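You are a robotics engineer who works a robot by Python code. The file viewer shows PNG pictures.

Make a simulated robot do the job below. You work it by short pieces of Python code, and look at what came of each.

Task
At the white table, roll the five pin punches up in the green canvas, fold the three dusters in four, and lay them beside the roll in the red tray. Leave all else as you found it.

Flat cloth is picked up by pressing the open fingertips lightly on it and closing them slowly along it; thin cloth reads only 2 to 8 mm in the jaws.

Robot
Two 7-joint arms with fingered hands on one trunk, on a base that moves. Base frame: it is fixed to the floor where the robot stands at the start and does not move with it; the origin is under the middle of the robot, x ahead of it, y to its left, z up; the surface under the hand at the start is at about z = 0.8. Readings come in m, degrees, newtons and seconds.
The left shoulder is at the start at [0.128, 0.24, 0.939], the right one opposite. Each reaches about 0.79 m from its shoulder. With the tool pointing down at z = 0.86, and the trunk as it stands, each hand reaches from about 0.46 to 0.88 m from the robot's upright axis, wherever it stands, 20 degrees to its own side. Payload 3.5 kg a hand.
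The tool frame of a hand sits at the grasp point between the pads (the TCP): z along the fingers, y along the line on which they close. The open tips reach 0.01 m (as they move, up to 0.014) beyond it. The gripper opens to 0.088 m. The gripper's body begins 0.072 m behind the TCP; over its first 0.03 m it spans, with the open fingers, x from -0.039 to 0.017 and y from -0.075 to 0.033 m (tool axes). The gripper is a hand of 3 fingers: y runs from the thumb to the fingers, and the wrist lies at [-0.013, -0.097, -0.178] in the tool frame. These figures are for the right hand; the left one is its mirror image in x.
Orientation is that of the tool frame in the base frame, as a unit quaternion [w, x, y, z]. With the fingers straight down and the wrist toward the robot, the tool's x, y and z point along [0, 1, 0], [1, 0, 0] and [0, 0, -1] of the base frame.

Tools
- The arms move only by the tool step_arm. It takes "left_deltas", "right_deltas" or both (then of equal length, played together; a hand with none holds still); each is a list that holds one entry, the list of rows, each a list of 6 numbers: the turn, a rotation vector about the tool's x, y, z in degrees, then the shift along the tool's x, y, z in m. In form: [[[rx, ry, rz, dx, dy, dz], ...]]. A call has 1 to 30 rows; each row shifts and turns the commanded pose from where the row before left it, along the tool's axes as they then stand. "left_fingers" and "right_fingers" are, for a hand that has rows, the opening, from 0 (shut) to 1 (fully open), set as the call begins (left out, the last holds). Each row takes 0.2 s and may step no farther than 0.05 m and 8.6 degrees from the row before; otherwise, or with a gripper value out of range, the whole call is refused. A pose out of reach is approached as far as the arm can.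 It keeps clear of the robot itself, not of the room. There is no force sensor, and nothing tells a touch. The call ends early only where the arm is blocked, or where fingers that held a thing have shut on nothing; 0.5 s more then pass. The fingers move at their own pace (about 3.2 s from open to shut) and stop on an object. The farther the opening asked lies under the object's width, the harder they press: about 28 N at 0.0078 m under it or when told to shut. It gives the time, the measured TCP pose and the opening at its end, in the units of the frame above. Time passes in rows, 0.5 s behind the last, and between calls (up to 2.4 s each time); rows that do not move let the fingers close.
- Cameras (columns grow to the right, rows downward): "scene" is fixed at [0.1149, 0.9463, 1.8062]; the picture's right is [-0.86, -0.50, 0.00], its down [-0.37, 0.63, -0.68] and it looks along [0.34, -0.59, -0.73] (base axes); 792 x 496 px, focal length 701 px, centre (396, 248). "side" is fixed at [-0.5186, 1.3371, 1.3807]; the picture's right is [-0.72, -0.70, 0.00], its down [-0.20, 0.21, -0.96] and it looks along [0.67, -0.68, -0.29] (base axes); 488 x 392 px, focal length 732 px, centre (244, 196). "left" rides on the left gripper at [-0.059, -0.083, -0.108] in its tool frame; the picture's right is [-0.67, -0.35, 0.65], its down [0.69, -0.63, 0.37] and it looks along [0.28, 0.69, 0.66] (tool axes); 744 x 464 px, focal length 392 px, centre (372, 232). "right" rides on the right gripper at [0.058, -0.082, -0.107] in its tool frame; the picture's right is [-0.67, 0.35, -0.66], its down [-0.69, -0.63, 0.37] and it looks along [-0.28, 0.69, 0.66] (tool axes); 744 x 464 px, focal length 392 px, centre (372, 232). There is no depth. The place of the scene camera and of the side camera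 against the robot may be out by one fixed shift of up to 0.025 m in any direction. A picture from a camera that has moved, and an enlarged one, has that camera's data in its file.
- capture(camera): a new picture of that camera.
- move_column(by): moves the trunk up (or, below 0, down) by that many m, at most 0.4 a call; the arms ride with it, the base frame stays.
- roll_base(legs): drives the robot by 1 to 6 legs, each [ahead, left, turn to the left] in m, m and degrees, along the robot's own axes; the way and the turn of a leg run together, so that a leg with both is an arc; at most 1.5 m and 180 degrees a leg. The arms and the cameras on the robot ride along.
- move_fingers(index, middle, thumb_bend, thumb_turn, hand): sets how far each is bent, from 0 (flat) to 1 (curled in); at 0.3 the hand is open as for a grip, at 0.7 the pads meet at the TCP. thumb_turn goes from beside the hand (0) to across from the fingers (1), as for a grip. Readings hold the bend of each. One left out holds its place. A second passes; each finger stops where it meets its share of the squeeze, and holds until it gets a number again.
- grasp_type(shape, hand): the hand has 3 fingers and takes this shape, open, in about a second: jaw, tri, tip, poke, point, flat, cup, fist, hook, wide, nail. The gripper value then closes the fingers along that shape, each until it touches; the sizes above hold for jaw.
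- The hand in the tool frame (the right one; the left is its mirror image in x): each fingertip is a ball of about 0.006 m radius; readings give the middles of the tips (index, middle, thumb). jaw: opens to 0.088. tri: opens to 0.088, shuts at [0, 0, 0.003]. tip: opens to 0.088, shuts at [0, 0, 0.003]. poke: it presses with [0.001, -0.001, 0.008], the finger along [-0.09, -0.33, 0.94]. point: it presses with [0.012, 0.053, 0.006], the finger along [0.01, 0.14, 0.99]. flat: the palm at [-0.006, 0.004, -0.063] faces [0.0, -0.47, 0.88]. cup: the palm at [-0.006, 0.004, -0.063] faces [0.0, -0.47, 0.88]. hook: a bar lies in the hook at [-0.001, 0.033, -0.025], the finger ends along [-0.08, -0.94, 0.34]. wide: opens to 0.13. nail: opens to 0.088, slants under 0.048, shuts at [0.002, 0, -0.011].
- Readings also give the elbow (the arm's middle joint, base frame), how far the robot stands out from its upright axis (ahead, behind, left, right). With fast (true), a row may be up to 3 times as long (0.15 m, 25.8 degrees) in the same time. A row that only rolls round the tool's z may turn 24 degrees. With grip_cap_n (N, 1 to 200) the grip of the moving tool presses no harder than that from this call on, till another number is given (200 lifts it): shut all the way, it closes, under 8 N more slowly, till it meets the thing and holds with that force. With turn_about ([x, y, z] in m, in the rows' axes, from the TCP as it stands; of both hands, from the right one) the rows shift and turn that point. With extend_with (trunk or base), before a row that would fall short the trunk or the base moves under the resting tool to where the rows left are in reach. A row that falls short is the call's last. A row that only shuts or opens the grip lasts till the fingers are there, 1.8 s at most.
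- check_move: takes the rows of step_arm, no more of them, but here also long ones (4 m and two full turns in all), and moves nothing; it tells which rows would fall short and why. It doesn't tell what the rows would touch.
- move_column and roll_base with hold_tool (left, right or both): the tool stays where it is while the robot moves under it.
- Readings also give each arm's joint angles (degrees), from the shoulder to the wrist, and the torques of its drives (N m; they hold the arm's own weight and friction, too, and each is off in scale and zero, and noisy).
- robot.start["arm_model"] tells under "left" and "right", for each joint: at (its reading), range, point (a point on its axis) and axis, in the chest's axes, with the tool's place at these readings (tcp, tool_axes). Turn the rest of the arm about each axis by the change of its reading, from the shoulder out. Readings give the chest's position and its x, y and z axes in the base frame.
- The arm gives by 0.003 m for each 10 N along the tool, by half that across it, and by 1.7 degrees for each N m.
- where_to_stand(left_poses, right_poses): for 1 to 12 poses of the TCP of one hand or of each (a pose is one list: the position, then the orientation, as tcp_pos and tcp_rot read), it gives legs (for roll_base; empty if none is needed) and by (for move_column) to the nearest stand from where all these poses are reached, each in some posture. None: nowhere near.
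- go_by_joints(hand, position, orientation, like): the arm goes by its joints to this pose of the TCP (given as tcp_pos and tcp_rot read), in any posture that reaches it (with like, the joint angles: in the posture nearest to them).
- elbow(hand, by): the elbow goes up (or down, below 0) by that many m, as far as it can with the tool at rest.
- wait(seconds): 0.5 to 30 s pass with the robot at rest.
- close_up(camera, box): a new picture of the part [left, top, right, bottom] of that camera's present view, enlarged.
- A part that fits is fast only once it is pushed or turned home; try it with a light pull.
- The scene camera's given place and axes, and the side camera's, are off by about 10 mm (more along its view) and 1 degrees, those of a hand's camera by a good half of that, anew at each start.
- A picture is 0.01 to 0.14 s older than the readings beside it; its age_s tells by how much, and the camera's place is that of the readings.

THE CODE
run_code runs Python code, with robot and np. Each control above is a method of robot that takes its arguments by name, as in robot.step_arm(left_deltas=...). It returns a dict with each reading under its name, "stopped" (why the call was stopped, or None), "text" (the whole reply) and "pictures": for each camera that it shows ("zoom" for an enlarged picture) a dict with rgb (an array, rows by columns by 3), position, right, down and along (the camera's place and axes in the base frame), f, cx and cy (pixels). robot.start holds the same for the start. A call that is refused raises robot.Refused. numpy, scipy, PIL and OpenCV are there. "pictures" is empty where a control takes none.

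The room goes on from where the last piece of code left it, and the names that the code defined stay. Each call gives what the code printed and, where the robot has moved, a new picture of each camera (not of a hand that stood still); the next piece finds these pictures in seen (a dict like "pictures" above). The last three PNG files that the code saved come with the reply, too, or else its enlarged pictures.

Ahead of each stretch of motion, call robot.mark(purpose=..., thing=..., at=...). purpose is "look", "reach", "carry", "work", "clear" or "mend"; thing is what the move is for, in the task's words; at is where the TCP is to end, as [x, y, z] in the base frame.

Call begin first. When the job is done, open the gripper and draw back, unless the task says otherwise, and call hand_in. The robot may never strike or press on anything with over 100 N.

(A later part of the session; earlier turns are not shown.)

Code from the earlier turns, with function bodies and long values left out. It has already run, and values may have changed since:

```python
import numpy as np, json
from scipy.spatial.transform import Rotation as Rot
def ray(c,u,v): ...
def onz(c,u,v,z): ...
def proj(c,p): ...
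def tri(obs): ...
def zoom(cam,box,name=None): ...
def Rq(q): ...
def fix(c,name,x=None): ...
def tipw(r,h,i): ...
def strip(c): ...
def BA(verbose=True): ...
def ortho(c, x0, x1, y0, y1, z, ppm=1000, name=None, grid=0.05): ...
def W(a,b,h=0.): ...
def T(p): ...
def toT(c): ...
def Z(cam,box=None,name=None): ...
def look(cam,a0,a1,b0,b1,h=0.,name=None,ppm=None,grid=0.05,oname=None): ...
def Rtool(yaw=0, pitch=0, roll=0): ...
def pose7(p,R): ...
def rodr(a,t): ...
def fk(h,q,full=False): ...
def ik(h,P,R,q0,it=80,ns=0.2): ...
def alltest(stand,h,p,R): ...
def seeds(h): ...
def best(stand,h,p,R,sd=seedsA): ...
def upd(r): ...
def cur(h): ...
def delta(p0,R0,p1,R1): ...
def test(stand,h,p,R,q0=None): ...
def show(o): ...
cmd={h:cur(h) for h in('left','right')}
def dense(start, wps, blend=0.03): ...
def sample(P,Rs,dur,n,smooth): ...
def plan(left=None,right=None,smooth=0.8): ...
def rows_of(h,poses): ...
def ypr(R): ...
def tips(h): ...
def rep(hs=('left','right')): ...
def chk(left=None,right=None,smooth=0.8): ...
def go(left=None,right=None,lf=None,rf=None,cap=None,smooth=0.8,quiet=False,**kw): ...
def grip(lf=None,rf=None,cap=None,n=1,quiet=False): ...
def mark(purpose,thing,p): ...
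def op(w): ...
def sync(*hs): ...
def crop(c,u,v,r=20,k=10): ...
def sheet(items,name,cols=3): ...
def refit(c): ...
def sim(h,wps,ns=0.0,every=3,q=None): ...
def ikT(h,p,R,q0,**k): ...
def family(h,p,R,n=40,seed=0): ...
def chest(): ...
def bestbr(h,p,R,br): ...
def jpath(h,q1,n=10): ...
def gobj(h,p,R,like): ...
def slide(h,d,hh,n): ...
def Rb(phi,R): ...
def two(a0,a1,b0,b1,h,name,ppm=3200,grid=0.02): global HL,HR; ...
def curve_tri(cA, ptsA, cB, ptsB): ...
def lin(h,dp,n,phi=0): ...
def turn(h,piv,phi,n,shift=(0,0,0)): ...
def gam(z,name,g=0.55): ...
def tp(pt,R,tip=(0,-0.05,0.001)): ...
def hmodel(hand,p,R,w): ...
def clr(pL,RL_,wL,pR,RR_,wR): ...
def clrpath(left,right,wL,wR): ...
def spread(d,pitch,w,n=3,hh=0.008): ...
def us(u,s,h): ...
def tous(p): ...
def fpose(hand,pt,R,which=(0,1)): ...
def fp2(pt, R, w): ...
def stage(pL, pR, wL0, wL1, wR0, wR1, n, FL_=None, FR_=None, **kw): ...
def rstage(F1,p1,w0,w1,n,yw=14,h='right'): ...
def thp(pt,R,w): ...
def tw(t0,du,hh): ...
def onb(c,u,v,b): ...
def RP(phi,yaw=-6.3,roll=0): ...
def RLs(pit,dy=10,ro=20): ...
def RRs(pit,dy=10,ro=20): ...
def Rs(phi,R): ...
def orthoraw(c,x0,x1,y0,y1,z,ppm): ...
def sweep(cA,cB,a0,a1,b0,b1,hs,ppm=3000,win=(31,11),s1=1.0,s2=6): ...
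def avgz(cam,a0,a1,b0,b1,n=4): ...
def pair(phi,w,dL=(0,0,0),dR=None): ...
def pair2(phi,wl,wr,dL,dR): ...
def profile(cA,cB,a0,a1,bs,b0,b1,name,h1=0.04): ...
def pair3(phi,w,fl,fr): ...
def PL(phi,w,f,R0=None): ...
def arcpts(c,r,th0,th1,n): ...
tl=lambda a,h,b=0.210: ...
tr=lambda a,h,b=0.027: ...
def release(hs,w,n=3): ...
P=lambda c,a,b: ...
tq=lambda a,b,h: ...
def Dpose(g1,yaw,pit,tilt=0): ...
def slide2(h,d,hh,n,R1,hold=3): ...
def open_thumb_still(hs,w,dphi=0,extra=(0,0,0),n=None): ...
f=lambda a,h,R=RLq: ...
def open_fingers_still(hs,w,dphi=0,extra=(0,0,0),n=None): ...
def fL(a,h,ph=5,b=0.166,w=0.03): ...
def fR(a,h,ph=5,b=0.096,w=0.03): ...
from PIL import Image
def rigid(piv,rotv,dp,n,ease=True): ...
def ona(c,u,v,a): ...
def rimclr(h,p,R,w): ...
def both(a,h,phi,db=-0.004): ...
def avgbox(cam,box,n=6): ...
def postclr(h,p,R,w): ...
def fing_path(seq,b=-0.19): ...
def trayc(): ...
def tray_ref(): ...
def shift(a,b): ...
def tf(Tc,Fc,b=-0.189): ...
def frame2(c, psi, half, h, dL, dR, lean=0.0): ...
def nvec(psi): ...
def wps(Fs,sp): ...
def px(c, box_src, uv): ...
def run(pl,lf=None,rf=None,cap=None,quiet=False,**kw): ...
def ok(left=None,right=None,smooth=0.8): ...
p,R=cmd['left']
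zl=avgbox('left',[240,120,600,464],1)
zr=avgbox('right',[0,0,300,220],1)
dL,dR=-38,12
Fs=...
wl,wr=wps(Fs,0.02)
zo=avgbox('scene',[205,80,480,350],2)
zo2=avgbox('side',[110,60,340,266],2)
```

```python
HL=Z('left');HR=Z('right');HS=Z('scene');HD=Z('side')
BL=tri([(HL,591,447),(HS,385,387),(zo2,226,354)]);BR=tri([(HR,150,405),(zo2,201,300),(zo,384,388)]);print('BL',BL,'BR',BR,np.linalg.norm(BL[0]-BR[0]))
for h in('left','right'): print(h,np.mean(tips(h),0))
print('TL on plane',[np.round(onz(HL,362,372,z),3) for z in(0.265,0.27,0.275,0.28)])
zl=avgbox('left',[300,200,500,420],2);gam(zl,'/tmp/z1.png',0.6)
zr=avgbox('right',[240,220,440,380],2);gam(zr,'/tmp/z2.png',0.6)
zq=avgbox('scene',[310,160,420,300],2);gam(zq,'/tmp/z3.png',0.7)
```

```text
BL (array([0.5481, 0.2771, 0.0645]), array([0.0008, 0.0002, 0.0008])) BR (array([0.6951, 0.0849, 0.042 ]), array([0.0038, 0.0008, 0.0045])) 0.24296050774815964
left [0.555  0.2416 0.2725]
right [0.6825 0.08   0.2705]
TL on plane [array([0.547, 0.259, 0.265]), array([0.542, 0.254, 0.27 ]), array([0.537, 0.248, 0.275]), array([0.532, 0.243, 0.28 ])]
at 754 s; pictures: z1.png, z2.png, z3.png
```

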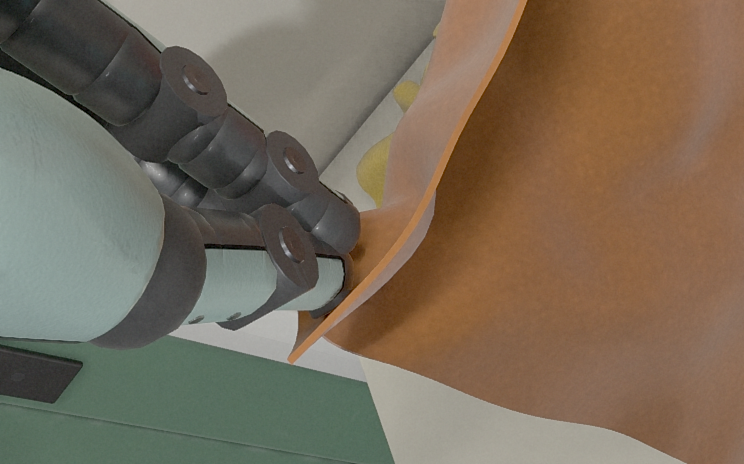

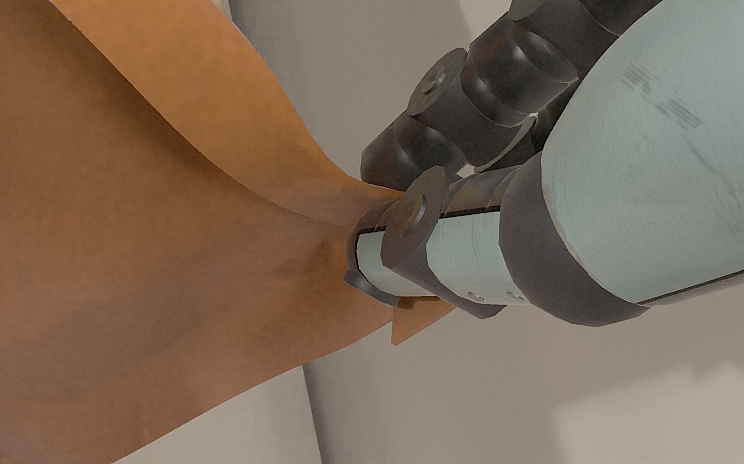

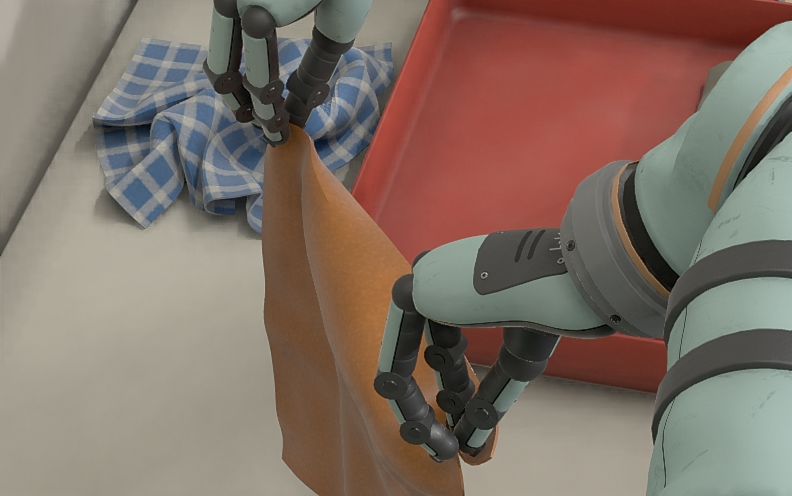

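```python
PSI=40;n_=nvec(PSI);e_=np.array([-n_[1],n_[0]]);E0=np.array([0.597,0.130])
def FR(s,h,lean=0,half=0.101,dh=-0.02,ds=0.0,t=0.0):
    F=frame2(E0+s*n_+t*e_,PSI,half,h,dL,dR,lean);p,R=F['left'];F['left']=(p+np.r_[ds*n_,dh],R);return F
Fs=[FR(-0.035,0.25,-4),FR(-0.022,0.232,-2),FR(0.02,0.205,0),FR(0.075,0.152,0),FR(0.115,0.118,-3)]
wl,wr=wps(Fs,[0.014,0.012,0.012,0.014,0.012])
sim('left',wl,every=5);sim('right',wr,every=5)
ok(wl,wr)
mark('work','orange duster',FR(0.02,0.015)['right'][0])
go(wl,wr)
def views(a0,a1,b0,b1,h=0.003,cams=('left','right','scene'),ppm=2000,name='/tmp/o1.png',grid=0.02,n=2,horiz=False):
    ims=[];out={}
    for c in cams:
        try:
            z=avgz(c,a0,a1,b0,b1,n) if c in('scene','side') else avgbox(c,[0,0,744,464],n)
        except Exception as e: print(c,e);continue
        z['rgb']=np.clip(z['rgb'],0,255).astype('u1');out[c]=z;ims.append(np.array(ortho(z,a0,a1,b0,b1,h,ppm,None,grid)))
    Image.fromarray((np.hstack if horiz else np.vstack)(ims)).save(name);return out
V=views(0.48,0.82,0.0,0.34,ppm=1600,horiz=True)
```

```text
0 [0.56 0.24 0.27] err 0.000 m 14 [ 103   68  -72  130   98 -110  118] el [0.38 0.51 0.44] wr [0.43 0.23 0.43]
5 [0.52 0.19 0.24] err 0.000 m 10 [ 105   61  -76  134  102 -111  133] el [0.4  0.48 0.44] wr [0.41 0.19 0.41]
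10 [0.53 0.21 0.2 ] err 0.000 m 13 [  96   63  -74  131   94 -105  127] el [0.4 0.5 0.4] wr [0.43 0.21 0.38]
15 [0.57 0.24 0.16] err 0.000 m 19 [ 86  65 -73 125  84 -95 114] el [0.39 0.52 0.37] wr [0.47 0.25 0.34]
20 [0.61 0.27 0.11] err 0.000 m 27 [ 79  65 -73 117  73 -86 105] el [0.38 0.53 0.34] wr [0.51 0.27 0.29]
23 [0.62 0.28 0.1 ] err 0.000 m 30 [ 77  65 -74 114  68 -83 102] el [0.38 0.53 0.33] wr [0.52 0.28 0.27]
0 [0.68 0.08 0.27] err 0.000 m 52 [ 77  29 -28  86  88 -95  33] el [ 0.45 -0.21  0.27] wr [ 0.6  -0.02  0.43]
5 [0.64 0.03 0.25] err 0.000 m 49 [  73   36  -29   95   98 -103   38] el [ 0.43 -0.25  0.26] wr [ 0.58 -0.06  0.42]
10 [0.67 0.06 0.21] err 0.000 m 52 [  75   29  -32   83   94 -100   31] el [ 0.44 -0.21  0.26] wr [ 0.62 -0.03  0.39]
15 [0.71 0.09 0.17] err 0.000 m 44 [ 77  21 -33  67  85 -92  20] el [ 0.45 -0.17  0.25] wr [0.66 0.01 0.35]
20 [0.74 0.12 0.13] err 0.000 m 36 [ 80  13 -33  48  79 -78   5] el [ 0.45 -0.12  0.26] wr [0.69 0.03 0.3 ]
22 [0.75 0.13 0.12] err 0.000 m 34 [ 81  11 -33  42  78 -74   1] el [ 0.45 -0.11  0.26] wr [0.69 0.04 0.29]
24 rows: every row is in reach
left fingertips at the last pose, as now bent (base frame): [[0.515, 0.438, 0.896], [0.514, 0.454, 0.895], [0.509, 0.443, 0.895]]
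right fingertips at the last pose, as now bent (base frame): [[0.682, 0.334, 0.915], [0.695, 0.327, 0.914], [0.683, 0.322, 0.913]]
left p [0.617 0.283 0.098] ypr [1.8 1.7 1.9] off [-3.2  1.7 -0. ] w 0.0 el [0.38 0.53 0.33] q [ 77  66 -75 116  68 -83 103]
    tips [[0.6161, 0.2778, 0.0956], [0.6199, 0.2927, 0.0944], [0.6123, 0.2833, 0.0954]] bend [0.71, 0.71, 0.7, 1.0]
right p [0.7497 0.1258 0.1178] ypr [52.1  2.3 -0.6] off [-0.3 -0.7 -0.2] w 0.0 el [ 0.45 -0.11  0.26] q [ 80  12 -33  46  78 -75   3]
    tips [[0.7485, 0.1311, 0.1145], [0.7582, 0.1204, 0.1134], [0.7462, 0.1193, 0.1131]] bend [0.71, 0.71, 0.7, 1.0]
at 761 s; pictures: scene, right, left, side, o1.png
```

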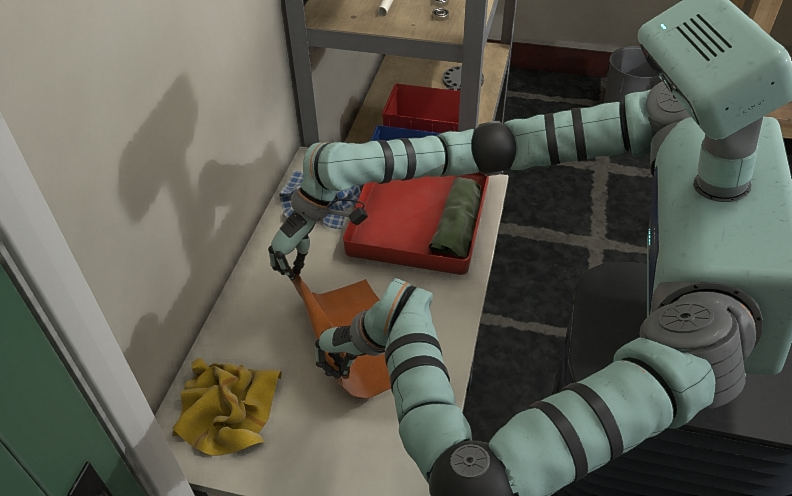

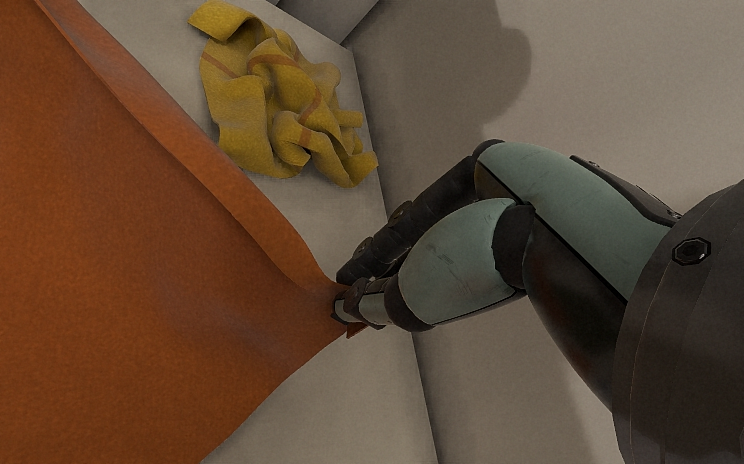

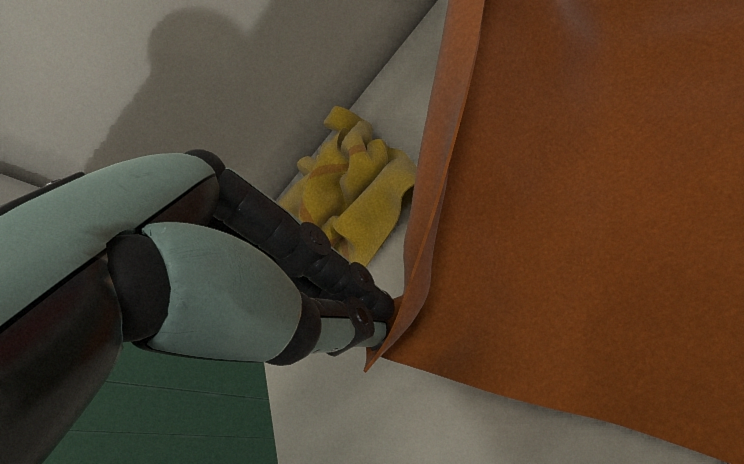

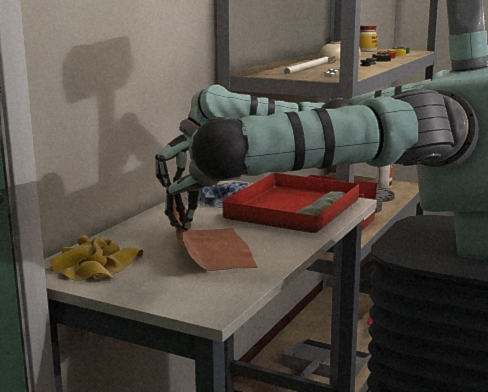

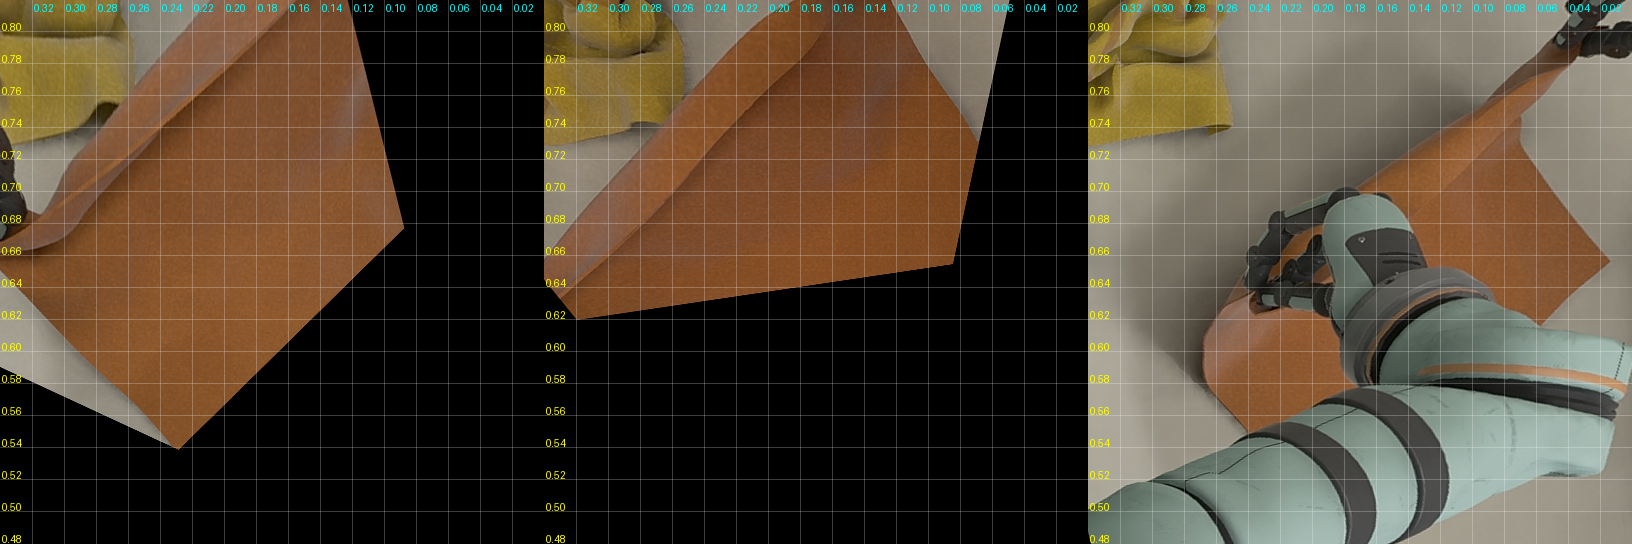

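```python
zd=avgbox('side',[170,205,275,285],3);gam(zd,'/tmp/z1.png',0.7)
zs=avgbox('scene',[330,260,410,320],3);gam(zs,'/tmp/z2.png',0.7)
```

```text
at 761 s; pictures: z1.png, z2.png
```

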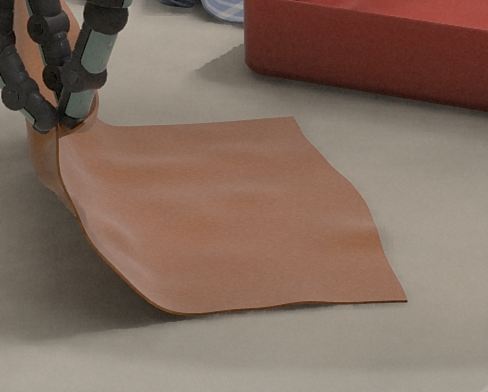

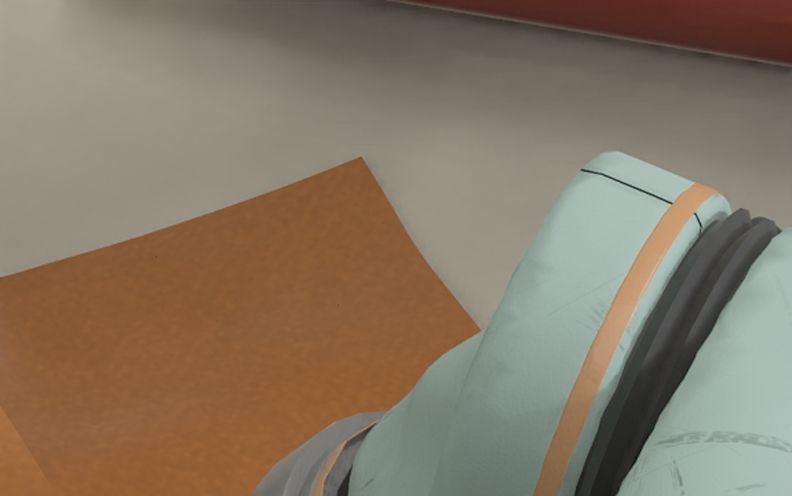

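```python
BR=tri([(zd,294,117),(zs,361,157)]);print(BR,onz(zs,361,157,0.002),onz(zd,294,117,0.002))
BL=onz(zd,407,300,0.002);print('BL',BL,np.linalg.norm(BL-BR[0]))
for uv in[(300,301),(180,313)]:print(np.round(onz(zd,*uv,0.002),3))
st=lambda p:(np.round((np.array(p[:2])-E0)@n_,4),np.round((np.array(p[:2])-E0)@e_,4))
print(st(BL),st(BR[0]),st(cur('left')[0]),st(cur('right')[0]))
```

```text
(array([0.6572, 0.0115, 0.0009]), array([0.0002, 0.0002])) [0.657  0.0126 0.002 ] [0.6555 0.0141 0.002 ]
BL [0.4965 0.2012 0.002 ] 0.2486268424085918
[0.537 0.223 0.002]
[0.577 0.259 0.002]
(np.float64(-0.0312), np.float64(0.1192)) (np.float64(-0.0301), np.float64(-0.1294)) (np.float64(0.1136), np.float64(0.1044)) (np.float64(0.1143), np.float64(-0.1013))
at 761 s; pictures: none, as the robot has not moved
```

```python
a=Z('scene',None,'/tmp/a.png');b=Z('side',None,'/tmp/b.png')
l=Z('left');r=Z('right')
Image.fromarray(np.vstack([l['rgb'],r['rgb']])).save('/tmp/c.png')
rep(['left','right'])
```

```text
left p [0.617 0.283 0.098] ypr [1.8 1.7 1.9] off [-3.2  1.7 -0. ] w 0.0 el [0.38 0.53 0.33] q [ 77  66 -75 116  68 -83 103]
    tips [[0.6161, 0.2778, 0.0956], [0.6199, 0.2927, 0.0944], [0.6123, 0.2833, 0.0954]] bend [0.71, 0.71, 0.7, 1.0]
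right p [0.7497 0.1258 0.1178] ypr [52.1  2.3 -0.6] off [-0.3 -0.7 -0.2] w 0.0 el [ 0.45 -0.11  0.26] q [ 80  12 -33  46  78 -75   3]
    tips [[0.7485, 0.1311, 0.1145], [0.7582, 0.1204, 0.1134], [0.7462, 0.1193, 0.1131]] bend [0.71, 0.71, 0.7, 1.0]
at 761 s; pictures: a.png, b.png, c.png
```

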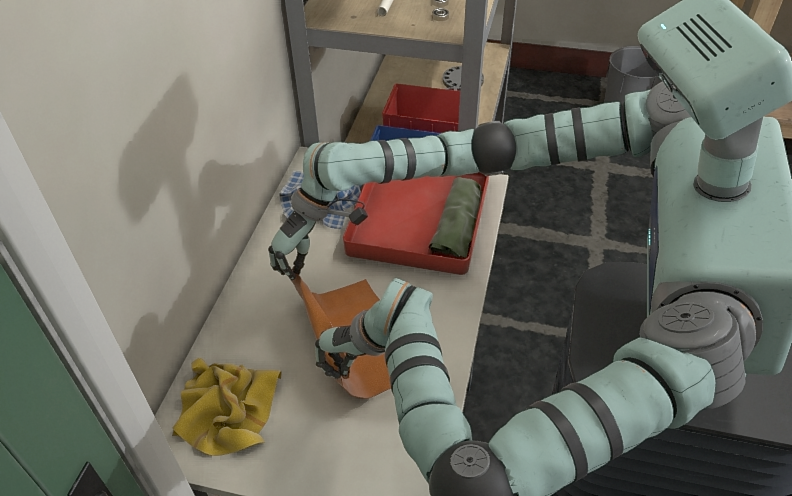

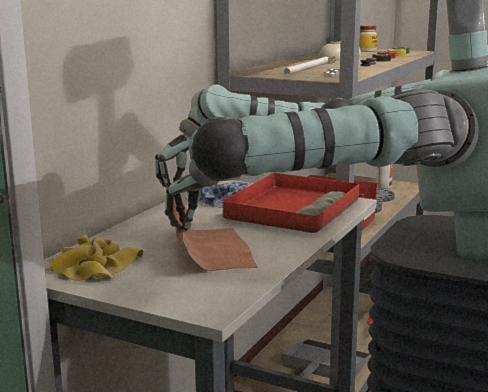

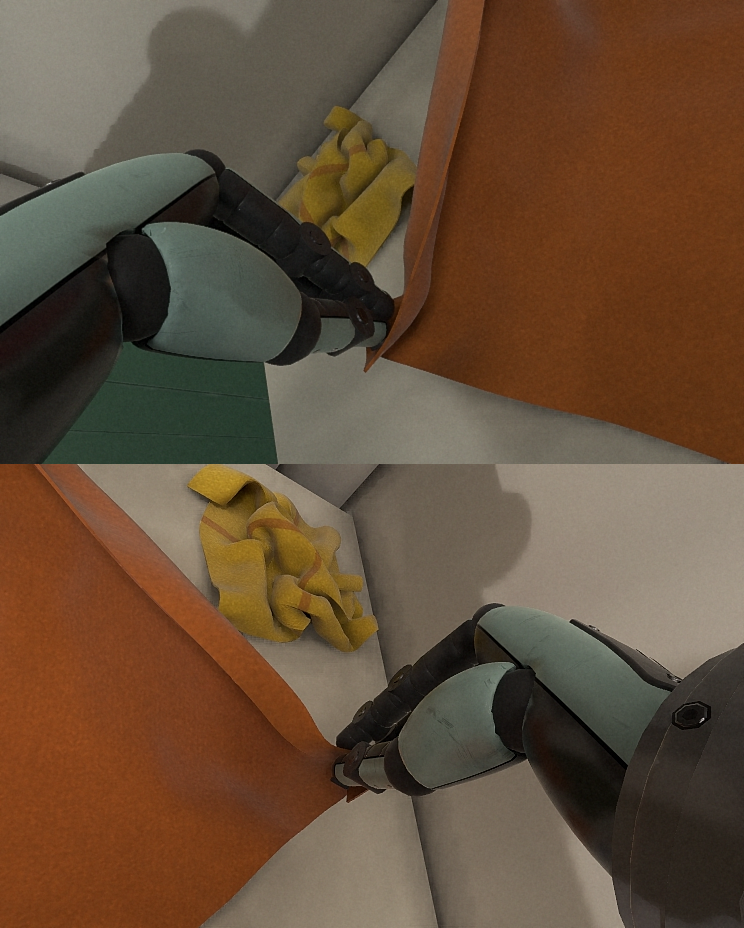

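```python
Fs=[FR(0.075,0.106,-4,dh=-0.02,ds=0.002,t=-0.002),FR(0.035,0.080,-10,dh=-0.016,ds=0.008,t=-0.004),FR(0.004,0.045,-16,dh=-0.009,ds=0.014,t=-0.005),FR(-0.010,0.024,-18,dh=-0.003,ds=0.016,t=-0.005)]
wl,wr=wps(Fs,[0.016,0.016,0.012,0.008])
chk(wl,wr)
Fe=FR(-0.014,0.013,-20,dh=0,ds=0.017,t=-0.005)
for F in Fs+[Fe]:
    print(np.round(F['left'][0],3),ypr(F['left'][1]),np.round(F['right'][0],3),ypr(F['right'][1]),rimclr('right',*F['right'],0.0),rimclr('right',*F['right'],0.04),clr(*F['left'],0.0,*F['right'],0.0))
sim('left',wl+[(*Fe['left'],0.005)]);sim('right',wr+[(*Fe['right'],0.005)])
```

```text
15 rows: every row is in reach
left fingertips at the last pose, as now bent (base frame): [[0.459, 0.345, 0.818], [0.458, 0.361, 0.82], [0.453, 0.35, 0.818]]
right fingertips at the last pose, as now bent (base frame): [[0.617, 0.228, 0.821], [0.63, 0.221, 0.821], [0.618, 0.216, 0.817]]
[0.592 0.255 0.086] [2.  2.5 2.5] [0.721 0.099 0.106] [52.   3.2 -0.8] (np.float64(0.1344), 0) (np.float64(0.1197), 0) (np.float64(0.123), 12, 12)
[0.568 0.232 0.064] [1.6 7.2 6.2] [0.691 0.072 0.08 ] [52.2  9.1 -2.1] (np.float64(0.0953), 2) (np.float64(0.0841), 0) (np.float64(0.123), 12, 12)
[0.549 0.215 0.036] [ 1.  11.9 10. ] [0.668 0.051 0.045] [52.4 14.9 -3.4] (np.float64(0.0494), 3) (np.float64(0.0466), 2) (np.float64(0.123), 12, 12)
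[0.54  0.207 0.021] [ 0.7 13.4 11.3] [0.657 0.042 0.024] [52.5 16.9 -3.9] (np.float64(0.0261), 3) (np.float64(0.0261), 3) (np.float64(0.122), 12, 12)
[0.538 0.205 0.013] [ 0.4 15.  12.6] [0.654 0.04  0.013] [52.7 18.8 -4.3] (np.float64(0.0159), 3) (np.float64(0.0159), 3) (np.float64(0.122), 12, 12)
0 [0.62 0.28 0.1 ] err 0.000 m 29 [ 77  64 -75 115  68 -83 103] el [0.38 0.53 0.33] wr [0.51 0.28 0.27]
3 [0.59 0.25 0.08] err 0.000 m 23 [ 76  60 -78 121  64 -93 115] el [0.39 0.51 0.31] wr [0.48 0.25 0.25]
6 [0.56 0.23 0.05] err 0.000 m 20 [  74   53  -82  124   58 -106  128] el [0.4  0.49 0.28] wr [0.44 0.21 0.22]
9 [0.55 0.21 0.03] err 0.000 m 20 [  71   47  -86  124   55 -116  135] el [0.41 0.47 0.26] wr [0.41 0.19 0.18]
12 [0.54 0.21 0.01] err 0.000 m 22 [  69   43  -88  122   52 -121  139] el [0.41 0.46 0.24] wr [0.4  0.18 0.16]
13 [0.54 0.21 0.01] err 0.000 m 22 [  69   43  -88  122   52 -121  139] el [0.41 0.45 0.24] wr [0.4  0.18 0.16]
0 [0.75 0.12 0.12] err 0.000 m 35 [ 80  12 -33  45  78 -74   3] el [ 0.45 -0.11  0.26] wr [0.69 0.03 0.29]
3 [0.72 0.09 0.1 ] err 0.000 m 42 [ 69  19 -34  66  76 -77  10] el [ 0.43 -0.17  0.21] wr [0.66 0.   0.27]
6 [0.69 0.07 0.08] err 0.000 m 47 [ 58  24 -33  80  72 -71  10] el [ 0.4  -0.21  0.17] wr [ 0.62 -0.03  0.24]
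9 [0.67 0.05 0.05] err 0.000 m 49 [ 50  26 -32  87  67 -65   7] el [ 0.37 -0.23  0.14] wr [ 0.59 -0.06  0.2 ]
12 [0.66 0.04 0.03] err 0.000 m 50 [ 45  27 -32  89  65 -60   3] el [ 0.35 -0.24  0.12] wr [ 0.57 -0.07  0.17]
15 [0.65 0.04 0.01] err 0.000 m 50 [ 41  27 -31  90  64 -55  -1] el [ 0.34 -0.25  0.11] wr [ 0.56 -0.08  0.15]
16 [0.65 0.04 0.01] err 0.000 m 50 [ 41  27 -31  90  63 -54  -1] el [ 0.34 -0.25  0.11] wr [ 0.56 -0.08  0.15]
at 761 s; pictures: scene, side
```

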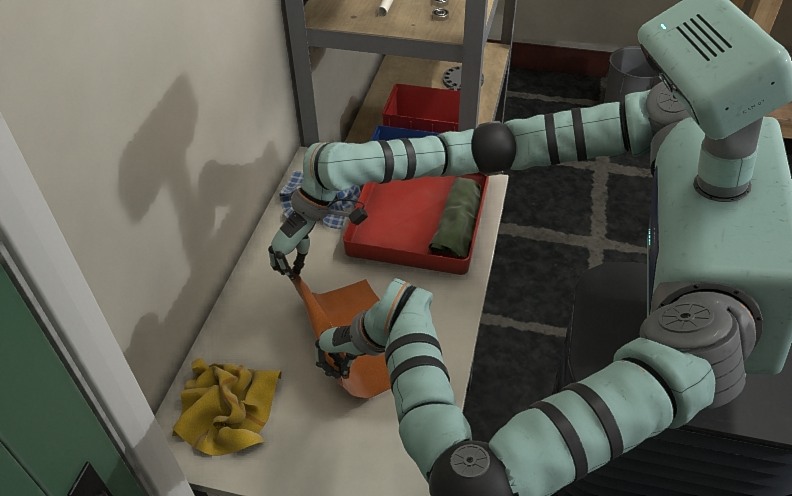

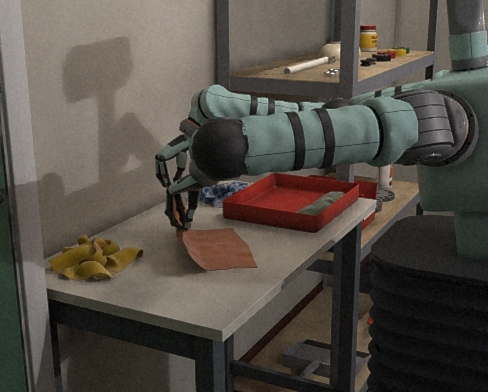

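```python
sync('left')
Fs=[FR(0.075,0.106,-4,dh=-0.02,ds=0.002,t=-0.002),FR(0.035,0.080,-9,dh=-0.016,ds=0.008,t=-0.004),FR(0.006,0.047,-14,dh=-0.009,ds=0.014,t=-0.005),FR(-0.006,0.028,-16,dh=-0.003,ds=0.016,t=-0.005)]
wl,wr=wps(Fs,[0.016,0.016,0.012,0.008])
mark('work','orange duster (first fold)',Fs[-1]['right'][0])
go(wl,wr)
o=views(0.46,0.80,-0.03,0.33,0.003,cams=('left','right','scene','side'),ppm=1400,name='/tmp/o1.png',horiz=True)
l=Z('left');r=Z('right')
Image.fromarray(np.vstack([l['rgb'],r['rgb']])).save('/tmp/c.png')
```

```text
left p [0.5428 0.2089 0.0255] ypr [ 1.1 11.7  9.8] off [-0.1 -1.1  0.5] w 0.0 el [0.41 0.47 0.25] q [  71   46  -86  124   55 -117  136]
    tips [[0.5425, 0.204, 0.0223], [0.5461, 0.219, 0.0238], [0.5387, 0.2096, 0.0222]] bend [0.71, 0.71, 0.7, 1.0]
right p [0.6603 0.0441 0.0281] ypr [52.7 14.8 -3.4] off [-0.2 -0.8  0.1] w 0.0 el [ 0.35 -0.24  0.13] q [ 45  27 -32  90  66 -62   4]
    tips [[0.6596, 0.0498, 0.0254], [0.6696, 0.0393, 0.0245], [0.6578, 0.0384, 0.022]] bend [0.71, 0.71, 0.7, 1.0]
at 765 s; pictures: scene, right, left, side, c.png
```

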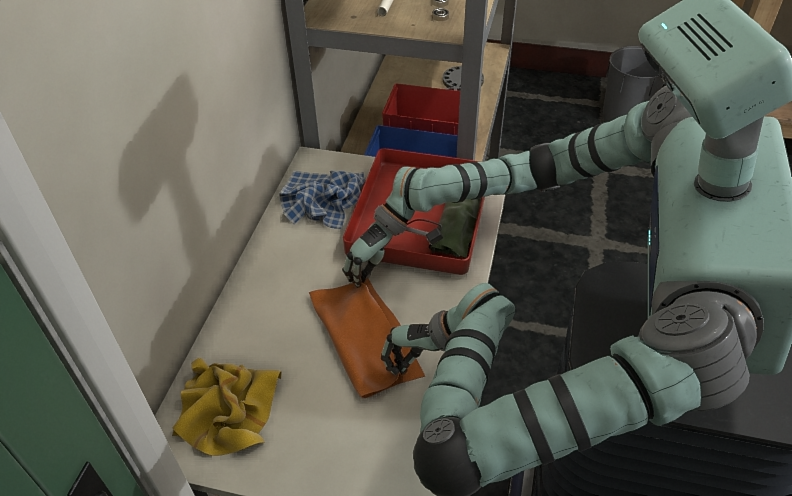

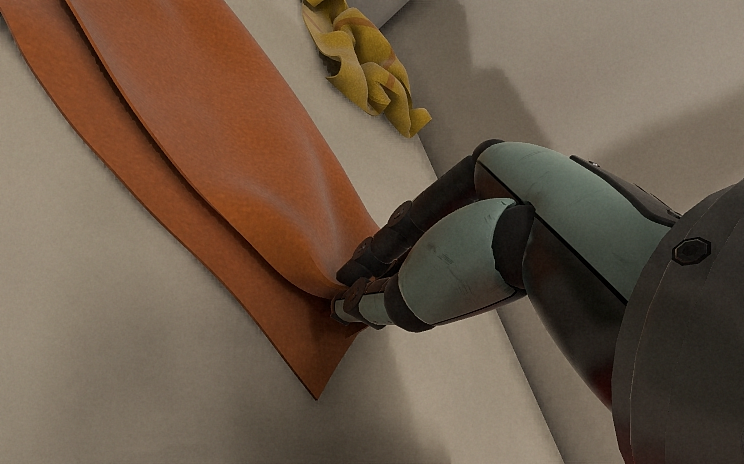

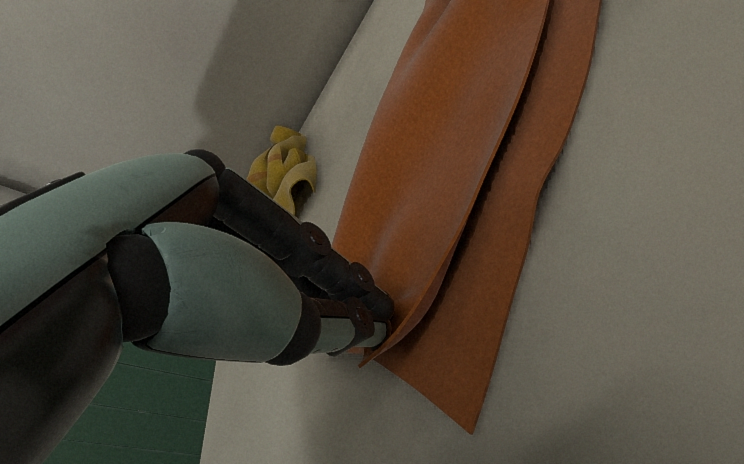

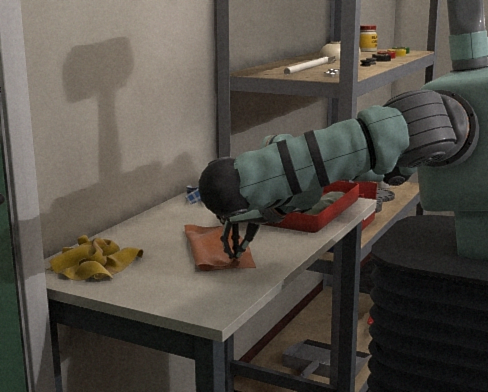

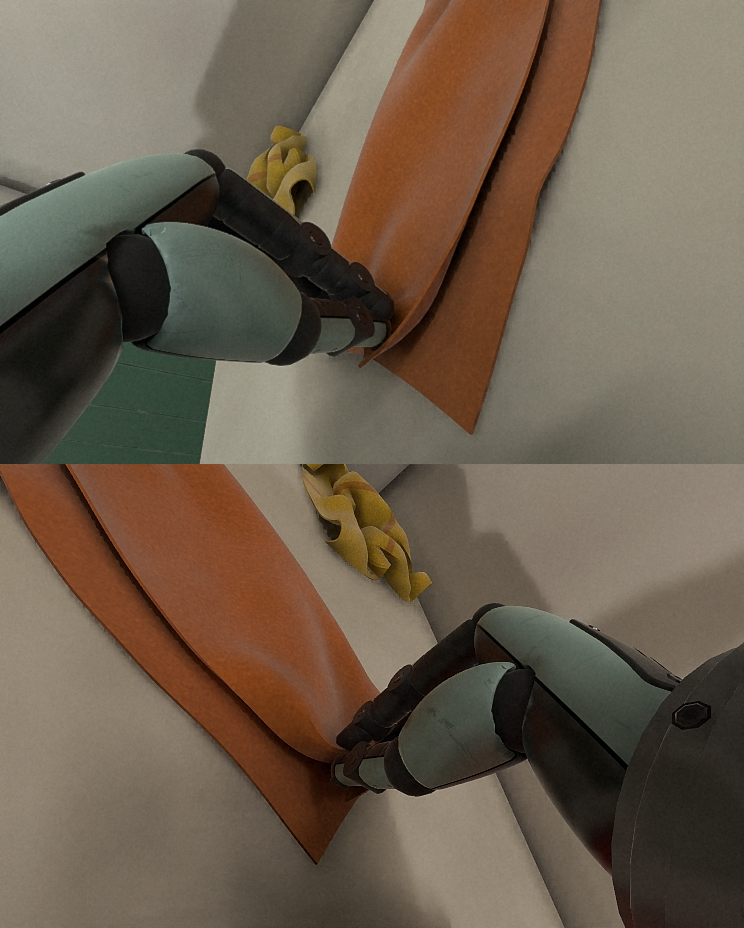

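View /tmp/o1.png

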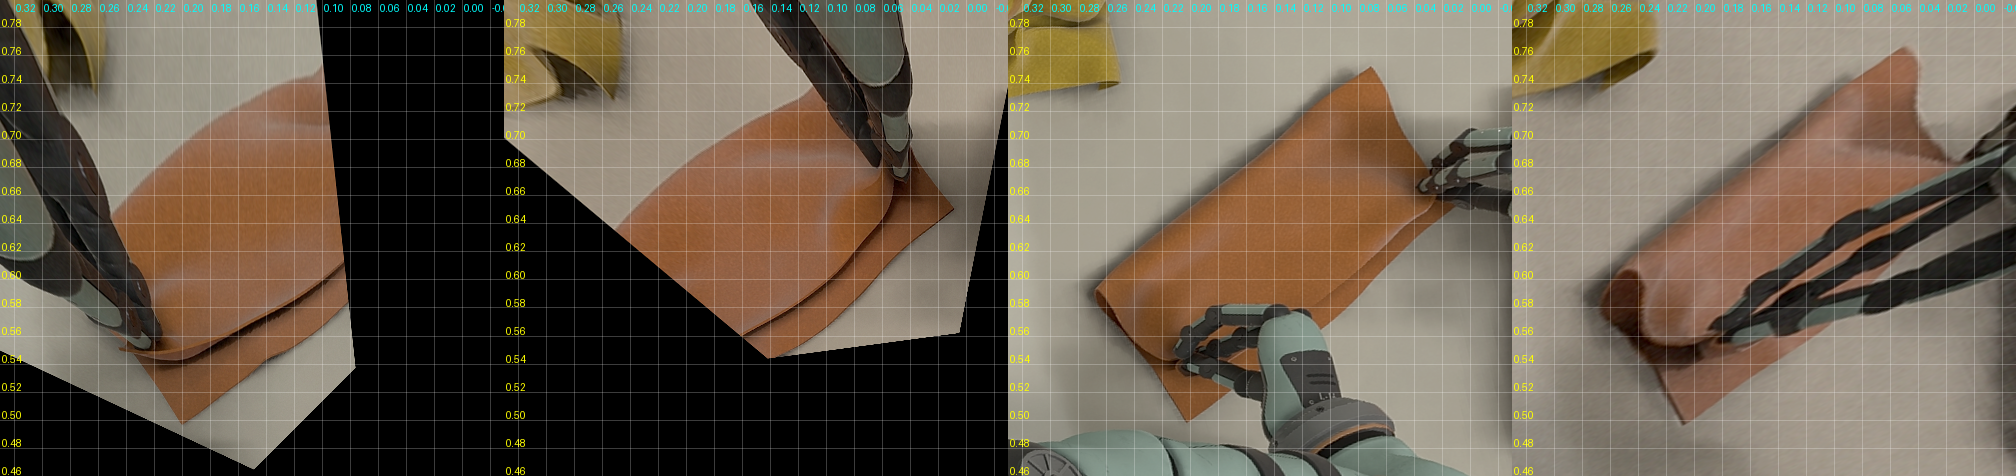

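```python
print('BL',st(onz(l,472,433,0.002)),'BR',st(onz(r,316,400,0.002)))
for nm,c,pts in (('L bottom',l,[(505,330),(535,215),(575,110),(597,20)]),('R bottom',r,[(245,310),(150,205),(70,120),(10,35)])):
    print(nm,[st(onz(c,u,v,0.002)) for u,v in pts])
for hh in (0.008,0.014,0.02):
    print(hh,'L top',[st(onz(l,u,v,hh)) for u,v in [(410,335),(445,280),(485,180),(525,75),(548,5)]])
    print(hh,'R top',[st(onz(r,u,v,hh)) for u,v in [(285,280),(220,217),(160,145),(100,60),(70,5)]])
zs=look('scene',0.48,0.78,0.0,0.32,0.005,'/tmp/a.png')
zd=look('side',0.48,0.78,0.0,0.32,0.005,'/tmp/b.png')
```

```text
BL (np.float64(-0.0308), np.float64(0.1179)) BR (np.float64(-0.036), np.float64(-0.1279))
L bottom [(np.float64(-0.0336), np.float64(0.087)), (np.float64(-0.0344), np.float64(0.0496)), (np.float64(-0.0401), np.float64(0.0131)), (np.float64(-0.0405), np.float64(-0.0222))]
R bottom [(np.float64(-0.0351), np.float64(-0.0846)), (np.float64(-0.0381), np.float64(-0.0362)), (np.float64(-0.0412), np.float64(-0.0012)), (np.float64(-0.0381), np.float64(0.0305))]
0.008 L top [(np.float64(0.0026), np.float64(0.0974)), (np.float64(-0.008), np.float64(0.0753)), (np.float64(-0.0143), np.float64(0.0369)), (np.float64(-0.0202), np.float64(-0.0052)), (np.float64(-0.0224), np.float64(-0.0357))]
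0.008 R top [(np.float64(-0.0151), np.float64(-0.086)), (np.float64(-0.0217), np.float64(-0.0517)), (np.float64(-0.0228), np.float64(-0.0189)), (np.float64(-0.0198), np.float64(0.017)), (np.float64(-0.0142), np.float64(0.0402))]
0.014 L top [(np.float64(-0.0054), np.float64(0.0973)), (np.float64(-0.0153), np.float64(0.0767)), (np.float64(-0.0212), np.float64(0.0409)), (np.float64(-0.0267), np.float64(0.0015)), (np.float64(-0.0287), np.float64(-0.027))]
0.014 R top [(np.float64(-0.022), np.float64(-0.0851)), (np.float64(-0.0282), np.float64(-0.0527)), (np.float64(-0.0293), np.float64(-0.0217)), (np.float64(-0.0264), np.float64(0.0121)), (np.float64(-0.0212), np.float64(0.034))]
0.02 L top [(np.float64(-0.0134), np.float64(0.0972)), (np.float64(-0.0226), np.float64(0.0781)), (np.float64(-0.028), np.float64(0.0448)), (np.float64(-0.0331), np.float64(0.0083)), (np.float64(-0.035), np.float64(-0.0182))]
0.02 R top [(np.float64(-0.0289), np.float64(-0.0841)), (np.float64(-0.0348), np.float64(-0.0537)), (np.float64(-0.0357), np.float64(-0.0246)), (np.float64(-0.033), np.float64(0.0072)), (np.float64(-0.0281), np.float64(0.0278))]
at 765 s; pictures: a.png, b.png
```

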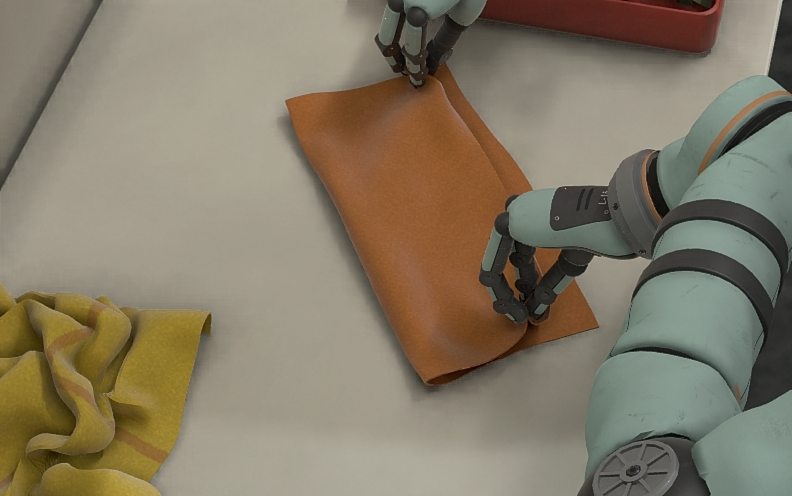

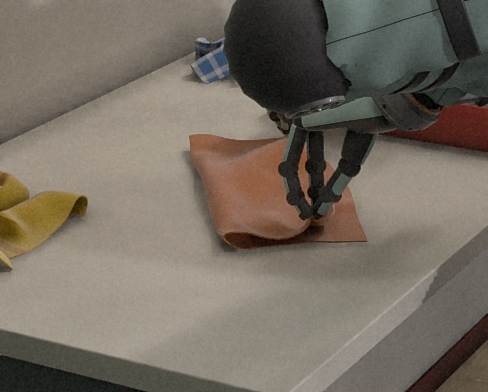

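```python
Fs=[FR(-0.015,0.021,-14,dh=-0.001,ds=0.016,t=-0.008),FR(-0.0215,0.0145,-12,dh=0,ds=0.0155,t=-0.010)]
wl,wr=wps(Fs,[0.006,0.004])
mark('work','orange duster (first fold)',Fs[-1]['right'][0])
go(wl,wr,quiet=True)
# open: fingers stay, thumbs move outward and the hands come upright
def open_out(hs,w,Rend,extra,n=6):
    pl={}
    for h in hs:
        p,R=cmd[h];t0=p+R@np.array([0,0.0025,0.0032]);pl[h]=[];rv=Rot.from_matrix(Rend[h]@R.T).as_rotvec()
        for i in range(n):
            s=(i+1)/n;Ri=Rot.from_rotvec(rv*s).as_matrix()@R
            pl[h].append((np.array(fp2(t0+np.array(extra)*s,Ri,w*s-0.006*(1-s))),Ri))
    kw={('lf' if h=='left' else 'rf'):op(w) for h in hs}
    try: run(pl,**kw)
    except RuntimeError as e: print(e)
F0=FR(0,0,4)
mark('clear','orange duster',Fs[-1]['right'][0])
open_out(['left','right'],0.032,{h:F0[h][1] for h in F0},(0,0,0.003))
l=Z('left');r=Z('right')
zs=look('scene',0.48,0.78,0.0,0.32,0.005,'/tmp/a.png')
zd=look('side',0.48,0.78,0.0,0.32,0.005,'/tmp/b.png')
```

```text
left p [0.5152 0.1942 0.0203] ypr [ 2.  -3.9 -2.5] off [-0.4 -1.6  0.9] w 0.0319 el [0.4  0.49 0.26] q [ 69  52 -80 125  63 -98 127]
    tips [[0.5374, 0.1903, 0.0162], [0.5368, 0.2033, 0.015], [0.4924, 0.1939, 0.0184]] bend [0.55, 0.56, 0.57, 1.0]
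right p [0.6412 0.016  0.0196] ypr [52.3 -4.6  0.7] off [ 0.4 -0.7 -0.2] w 0.0319 el [ 0.38 -0.25  0.16] q [ 54  30 -38  85  79 -83  17]
    tips [[0.6502, 0.0367, 0.0149], [0.6614, 0.0273, 0.0146], [0.6273, -0.0026, 0.0181]] bend [0.55, 0.55, 0.56, 1.0]
at 768 s; pictures: scene, right, left, side, a.png, b.png
```

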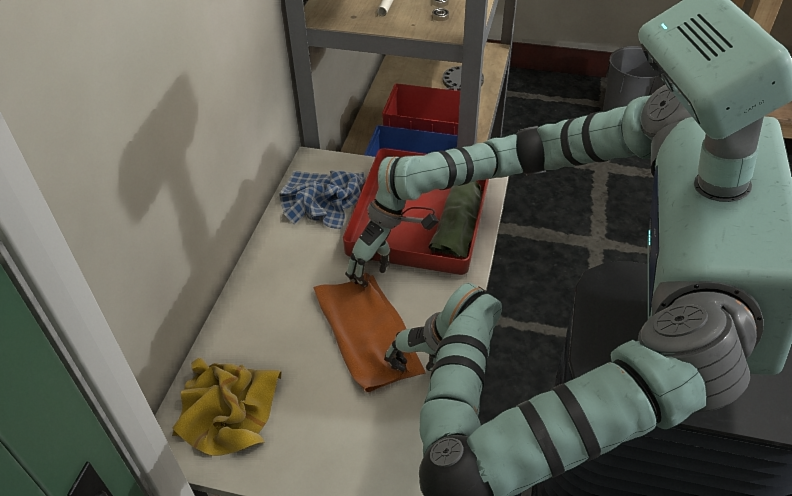

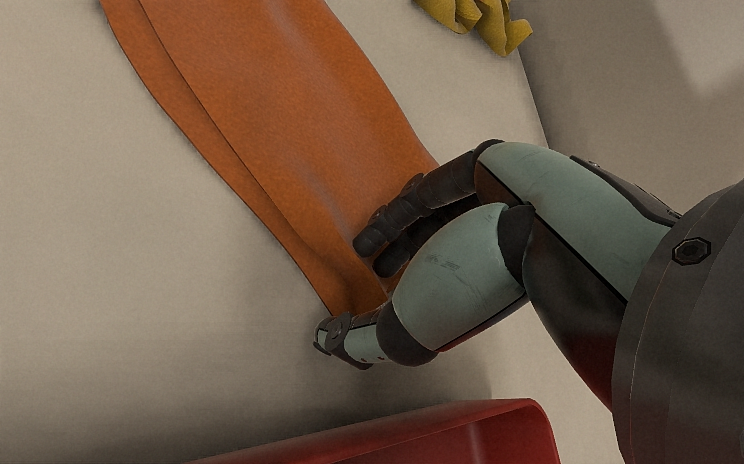

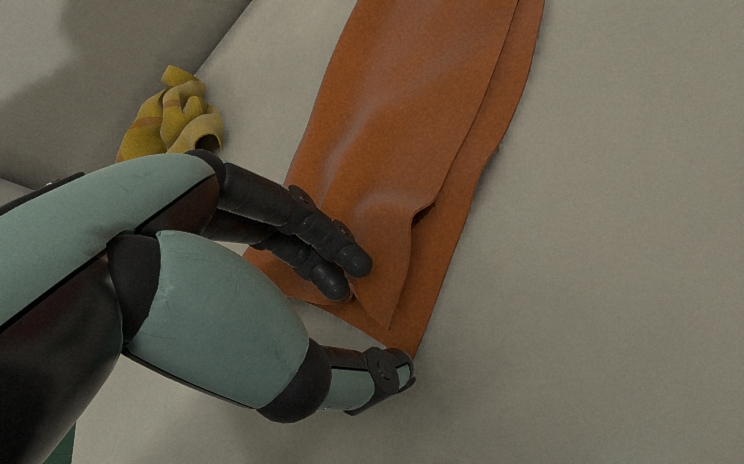

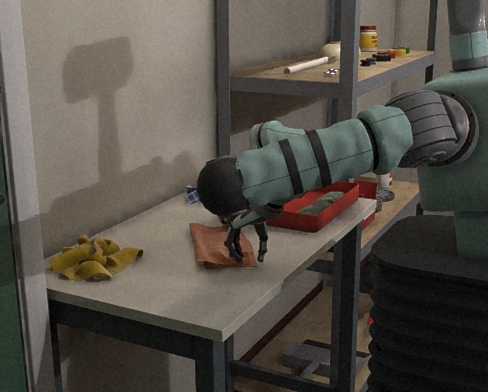

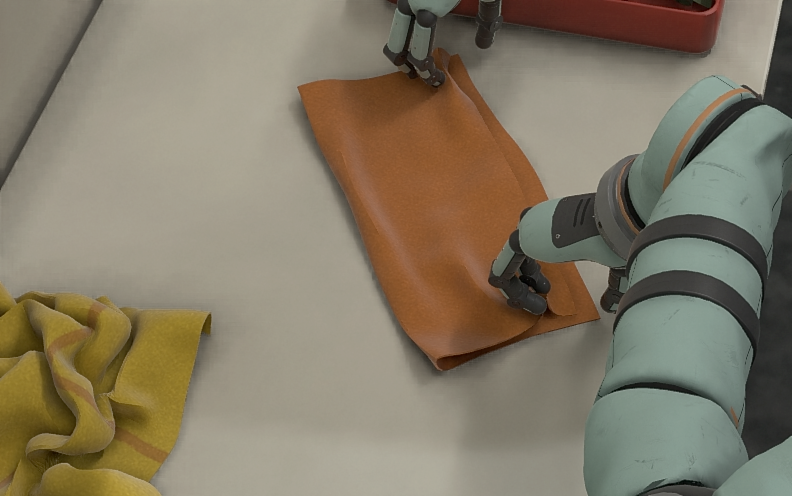

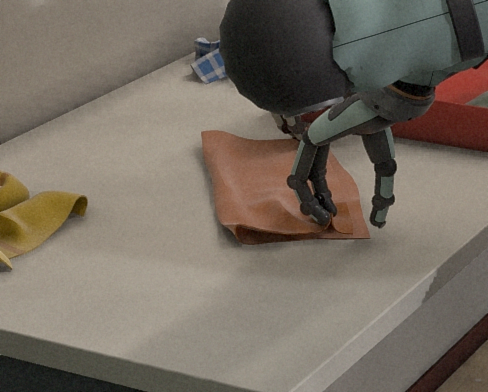

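```python
def orthoST(c,s0,s1,t0,t1,h,ppm=2500,name=None,grid=0.02,O=None,nn=None):
    O=E0 if O is None else np.array(O);nn=n_ if nn is None else np.array(nn)
    Q=np.array([[nn[0],nn[1],0],[-nn[1],nn[0],0],[0,0,1.]]);d=dict(c)
    d['position']=Q@(np.array(c['position'])-np.r_[O,0])
    for k in('right','down','along'): d[k]=Q@np.array(c[k])
    d['rgb']=np.clip(d['rgb'],0,255).astype('u1')
    return ortho(d,s0,s1,t0,t1,h,ppm,name,grid)
zs=avgz('scene',0.48,0.78,-0.02,0.32,3)
ims=[np.array(orthoST(c,-0.07,0.12,-0.16,0.15,0.004,2800)) for c in (zs,l,r)]
Image.fromarray(np.vstack(ims)).save('/tmp/a.png')
```

```text
at 768 s; pictures: a.png
```

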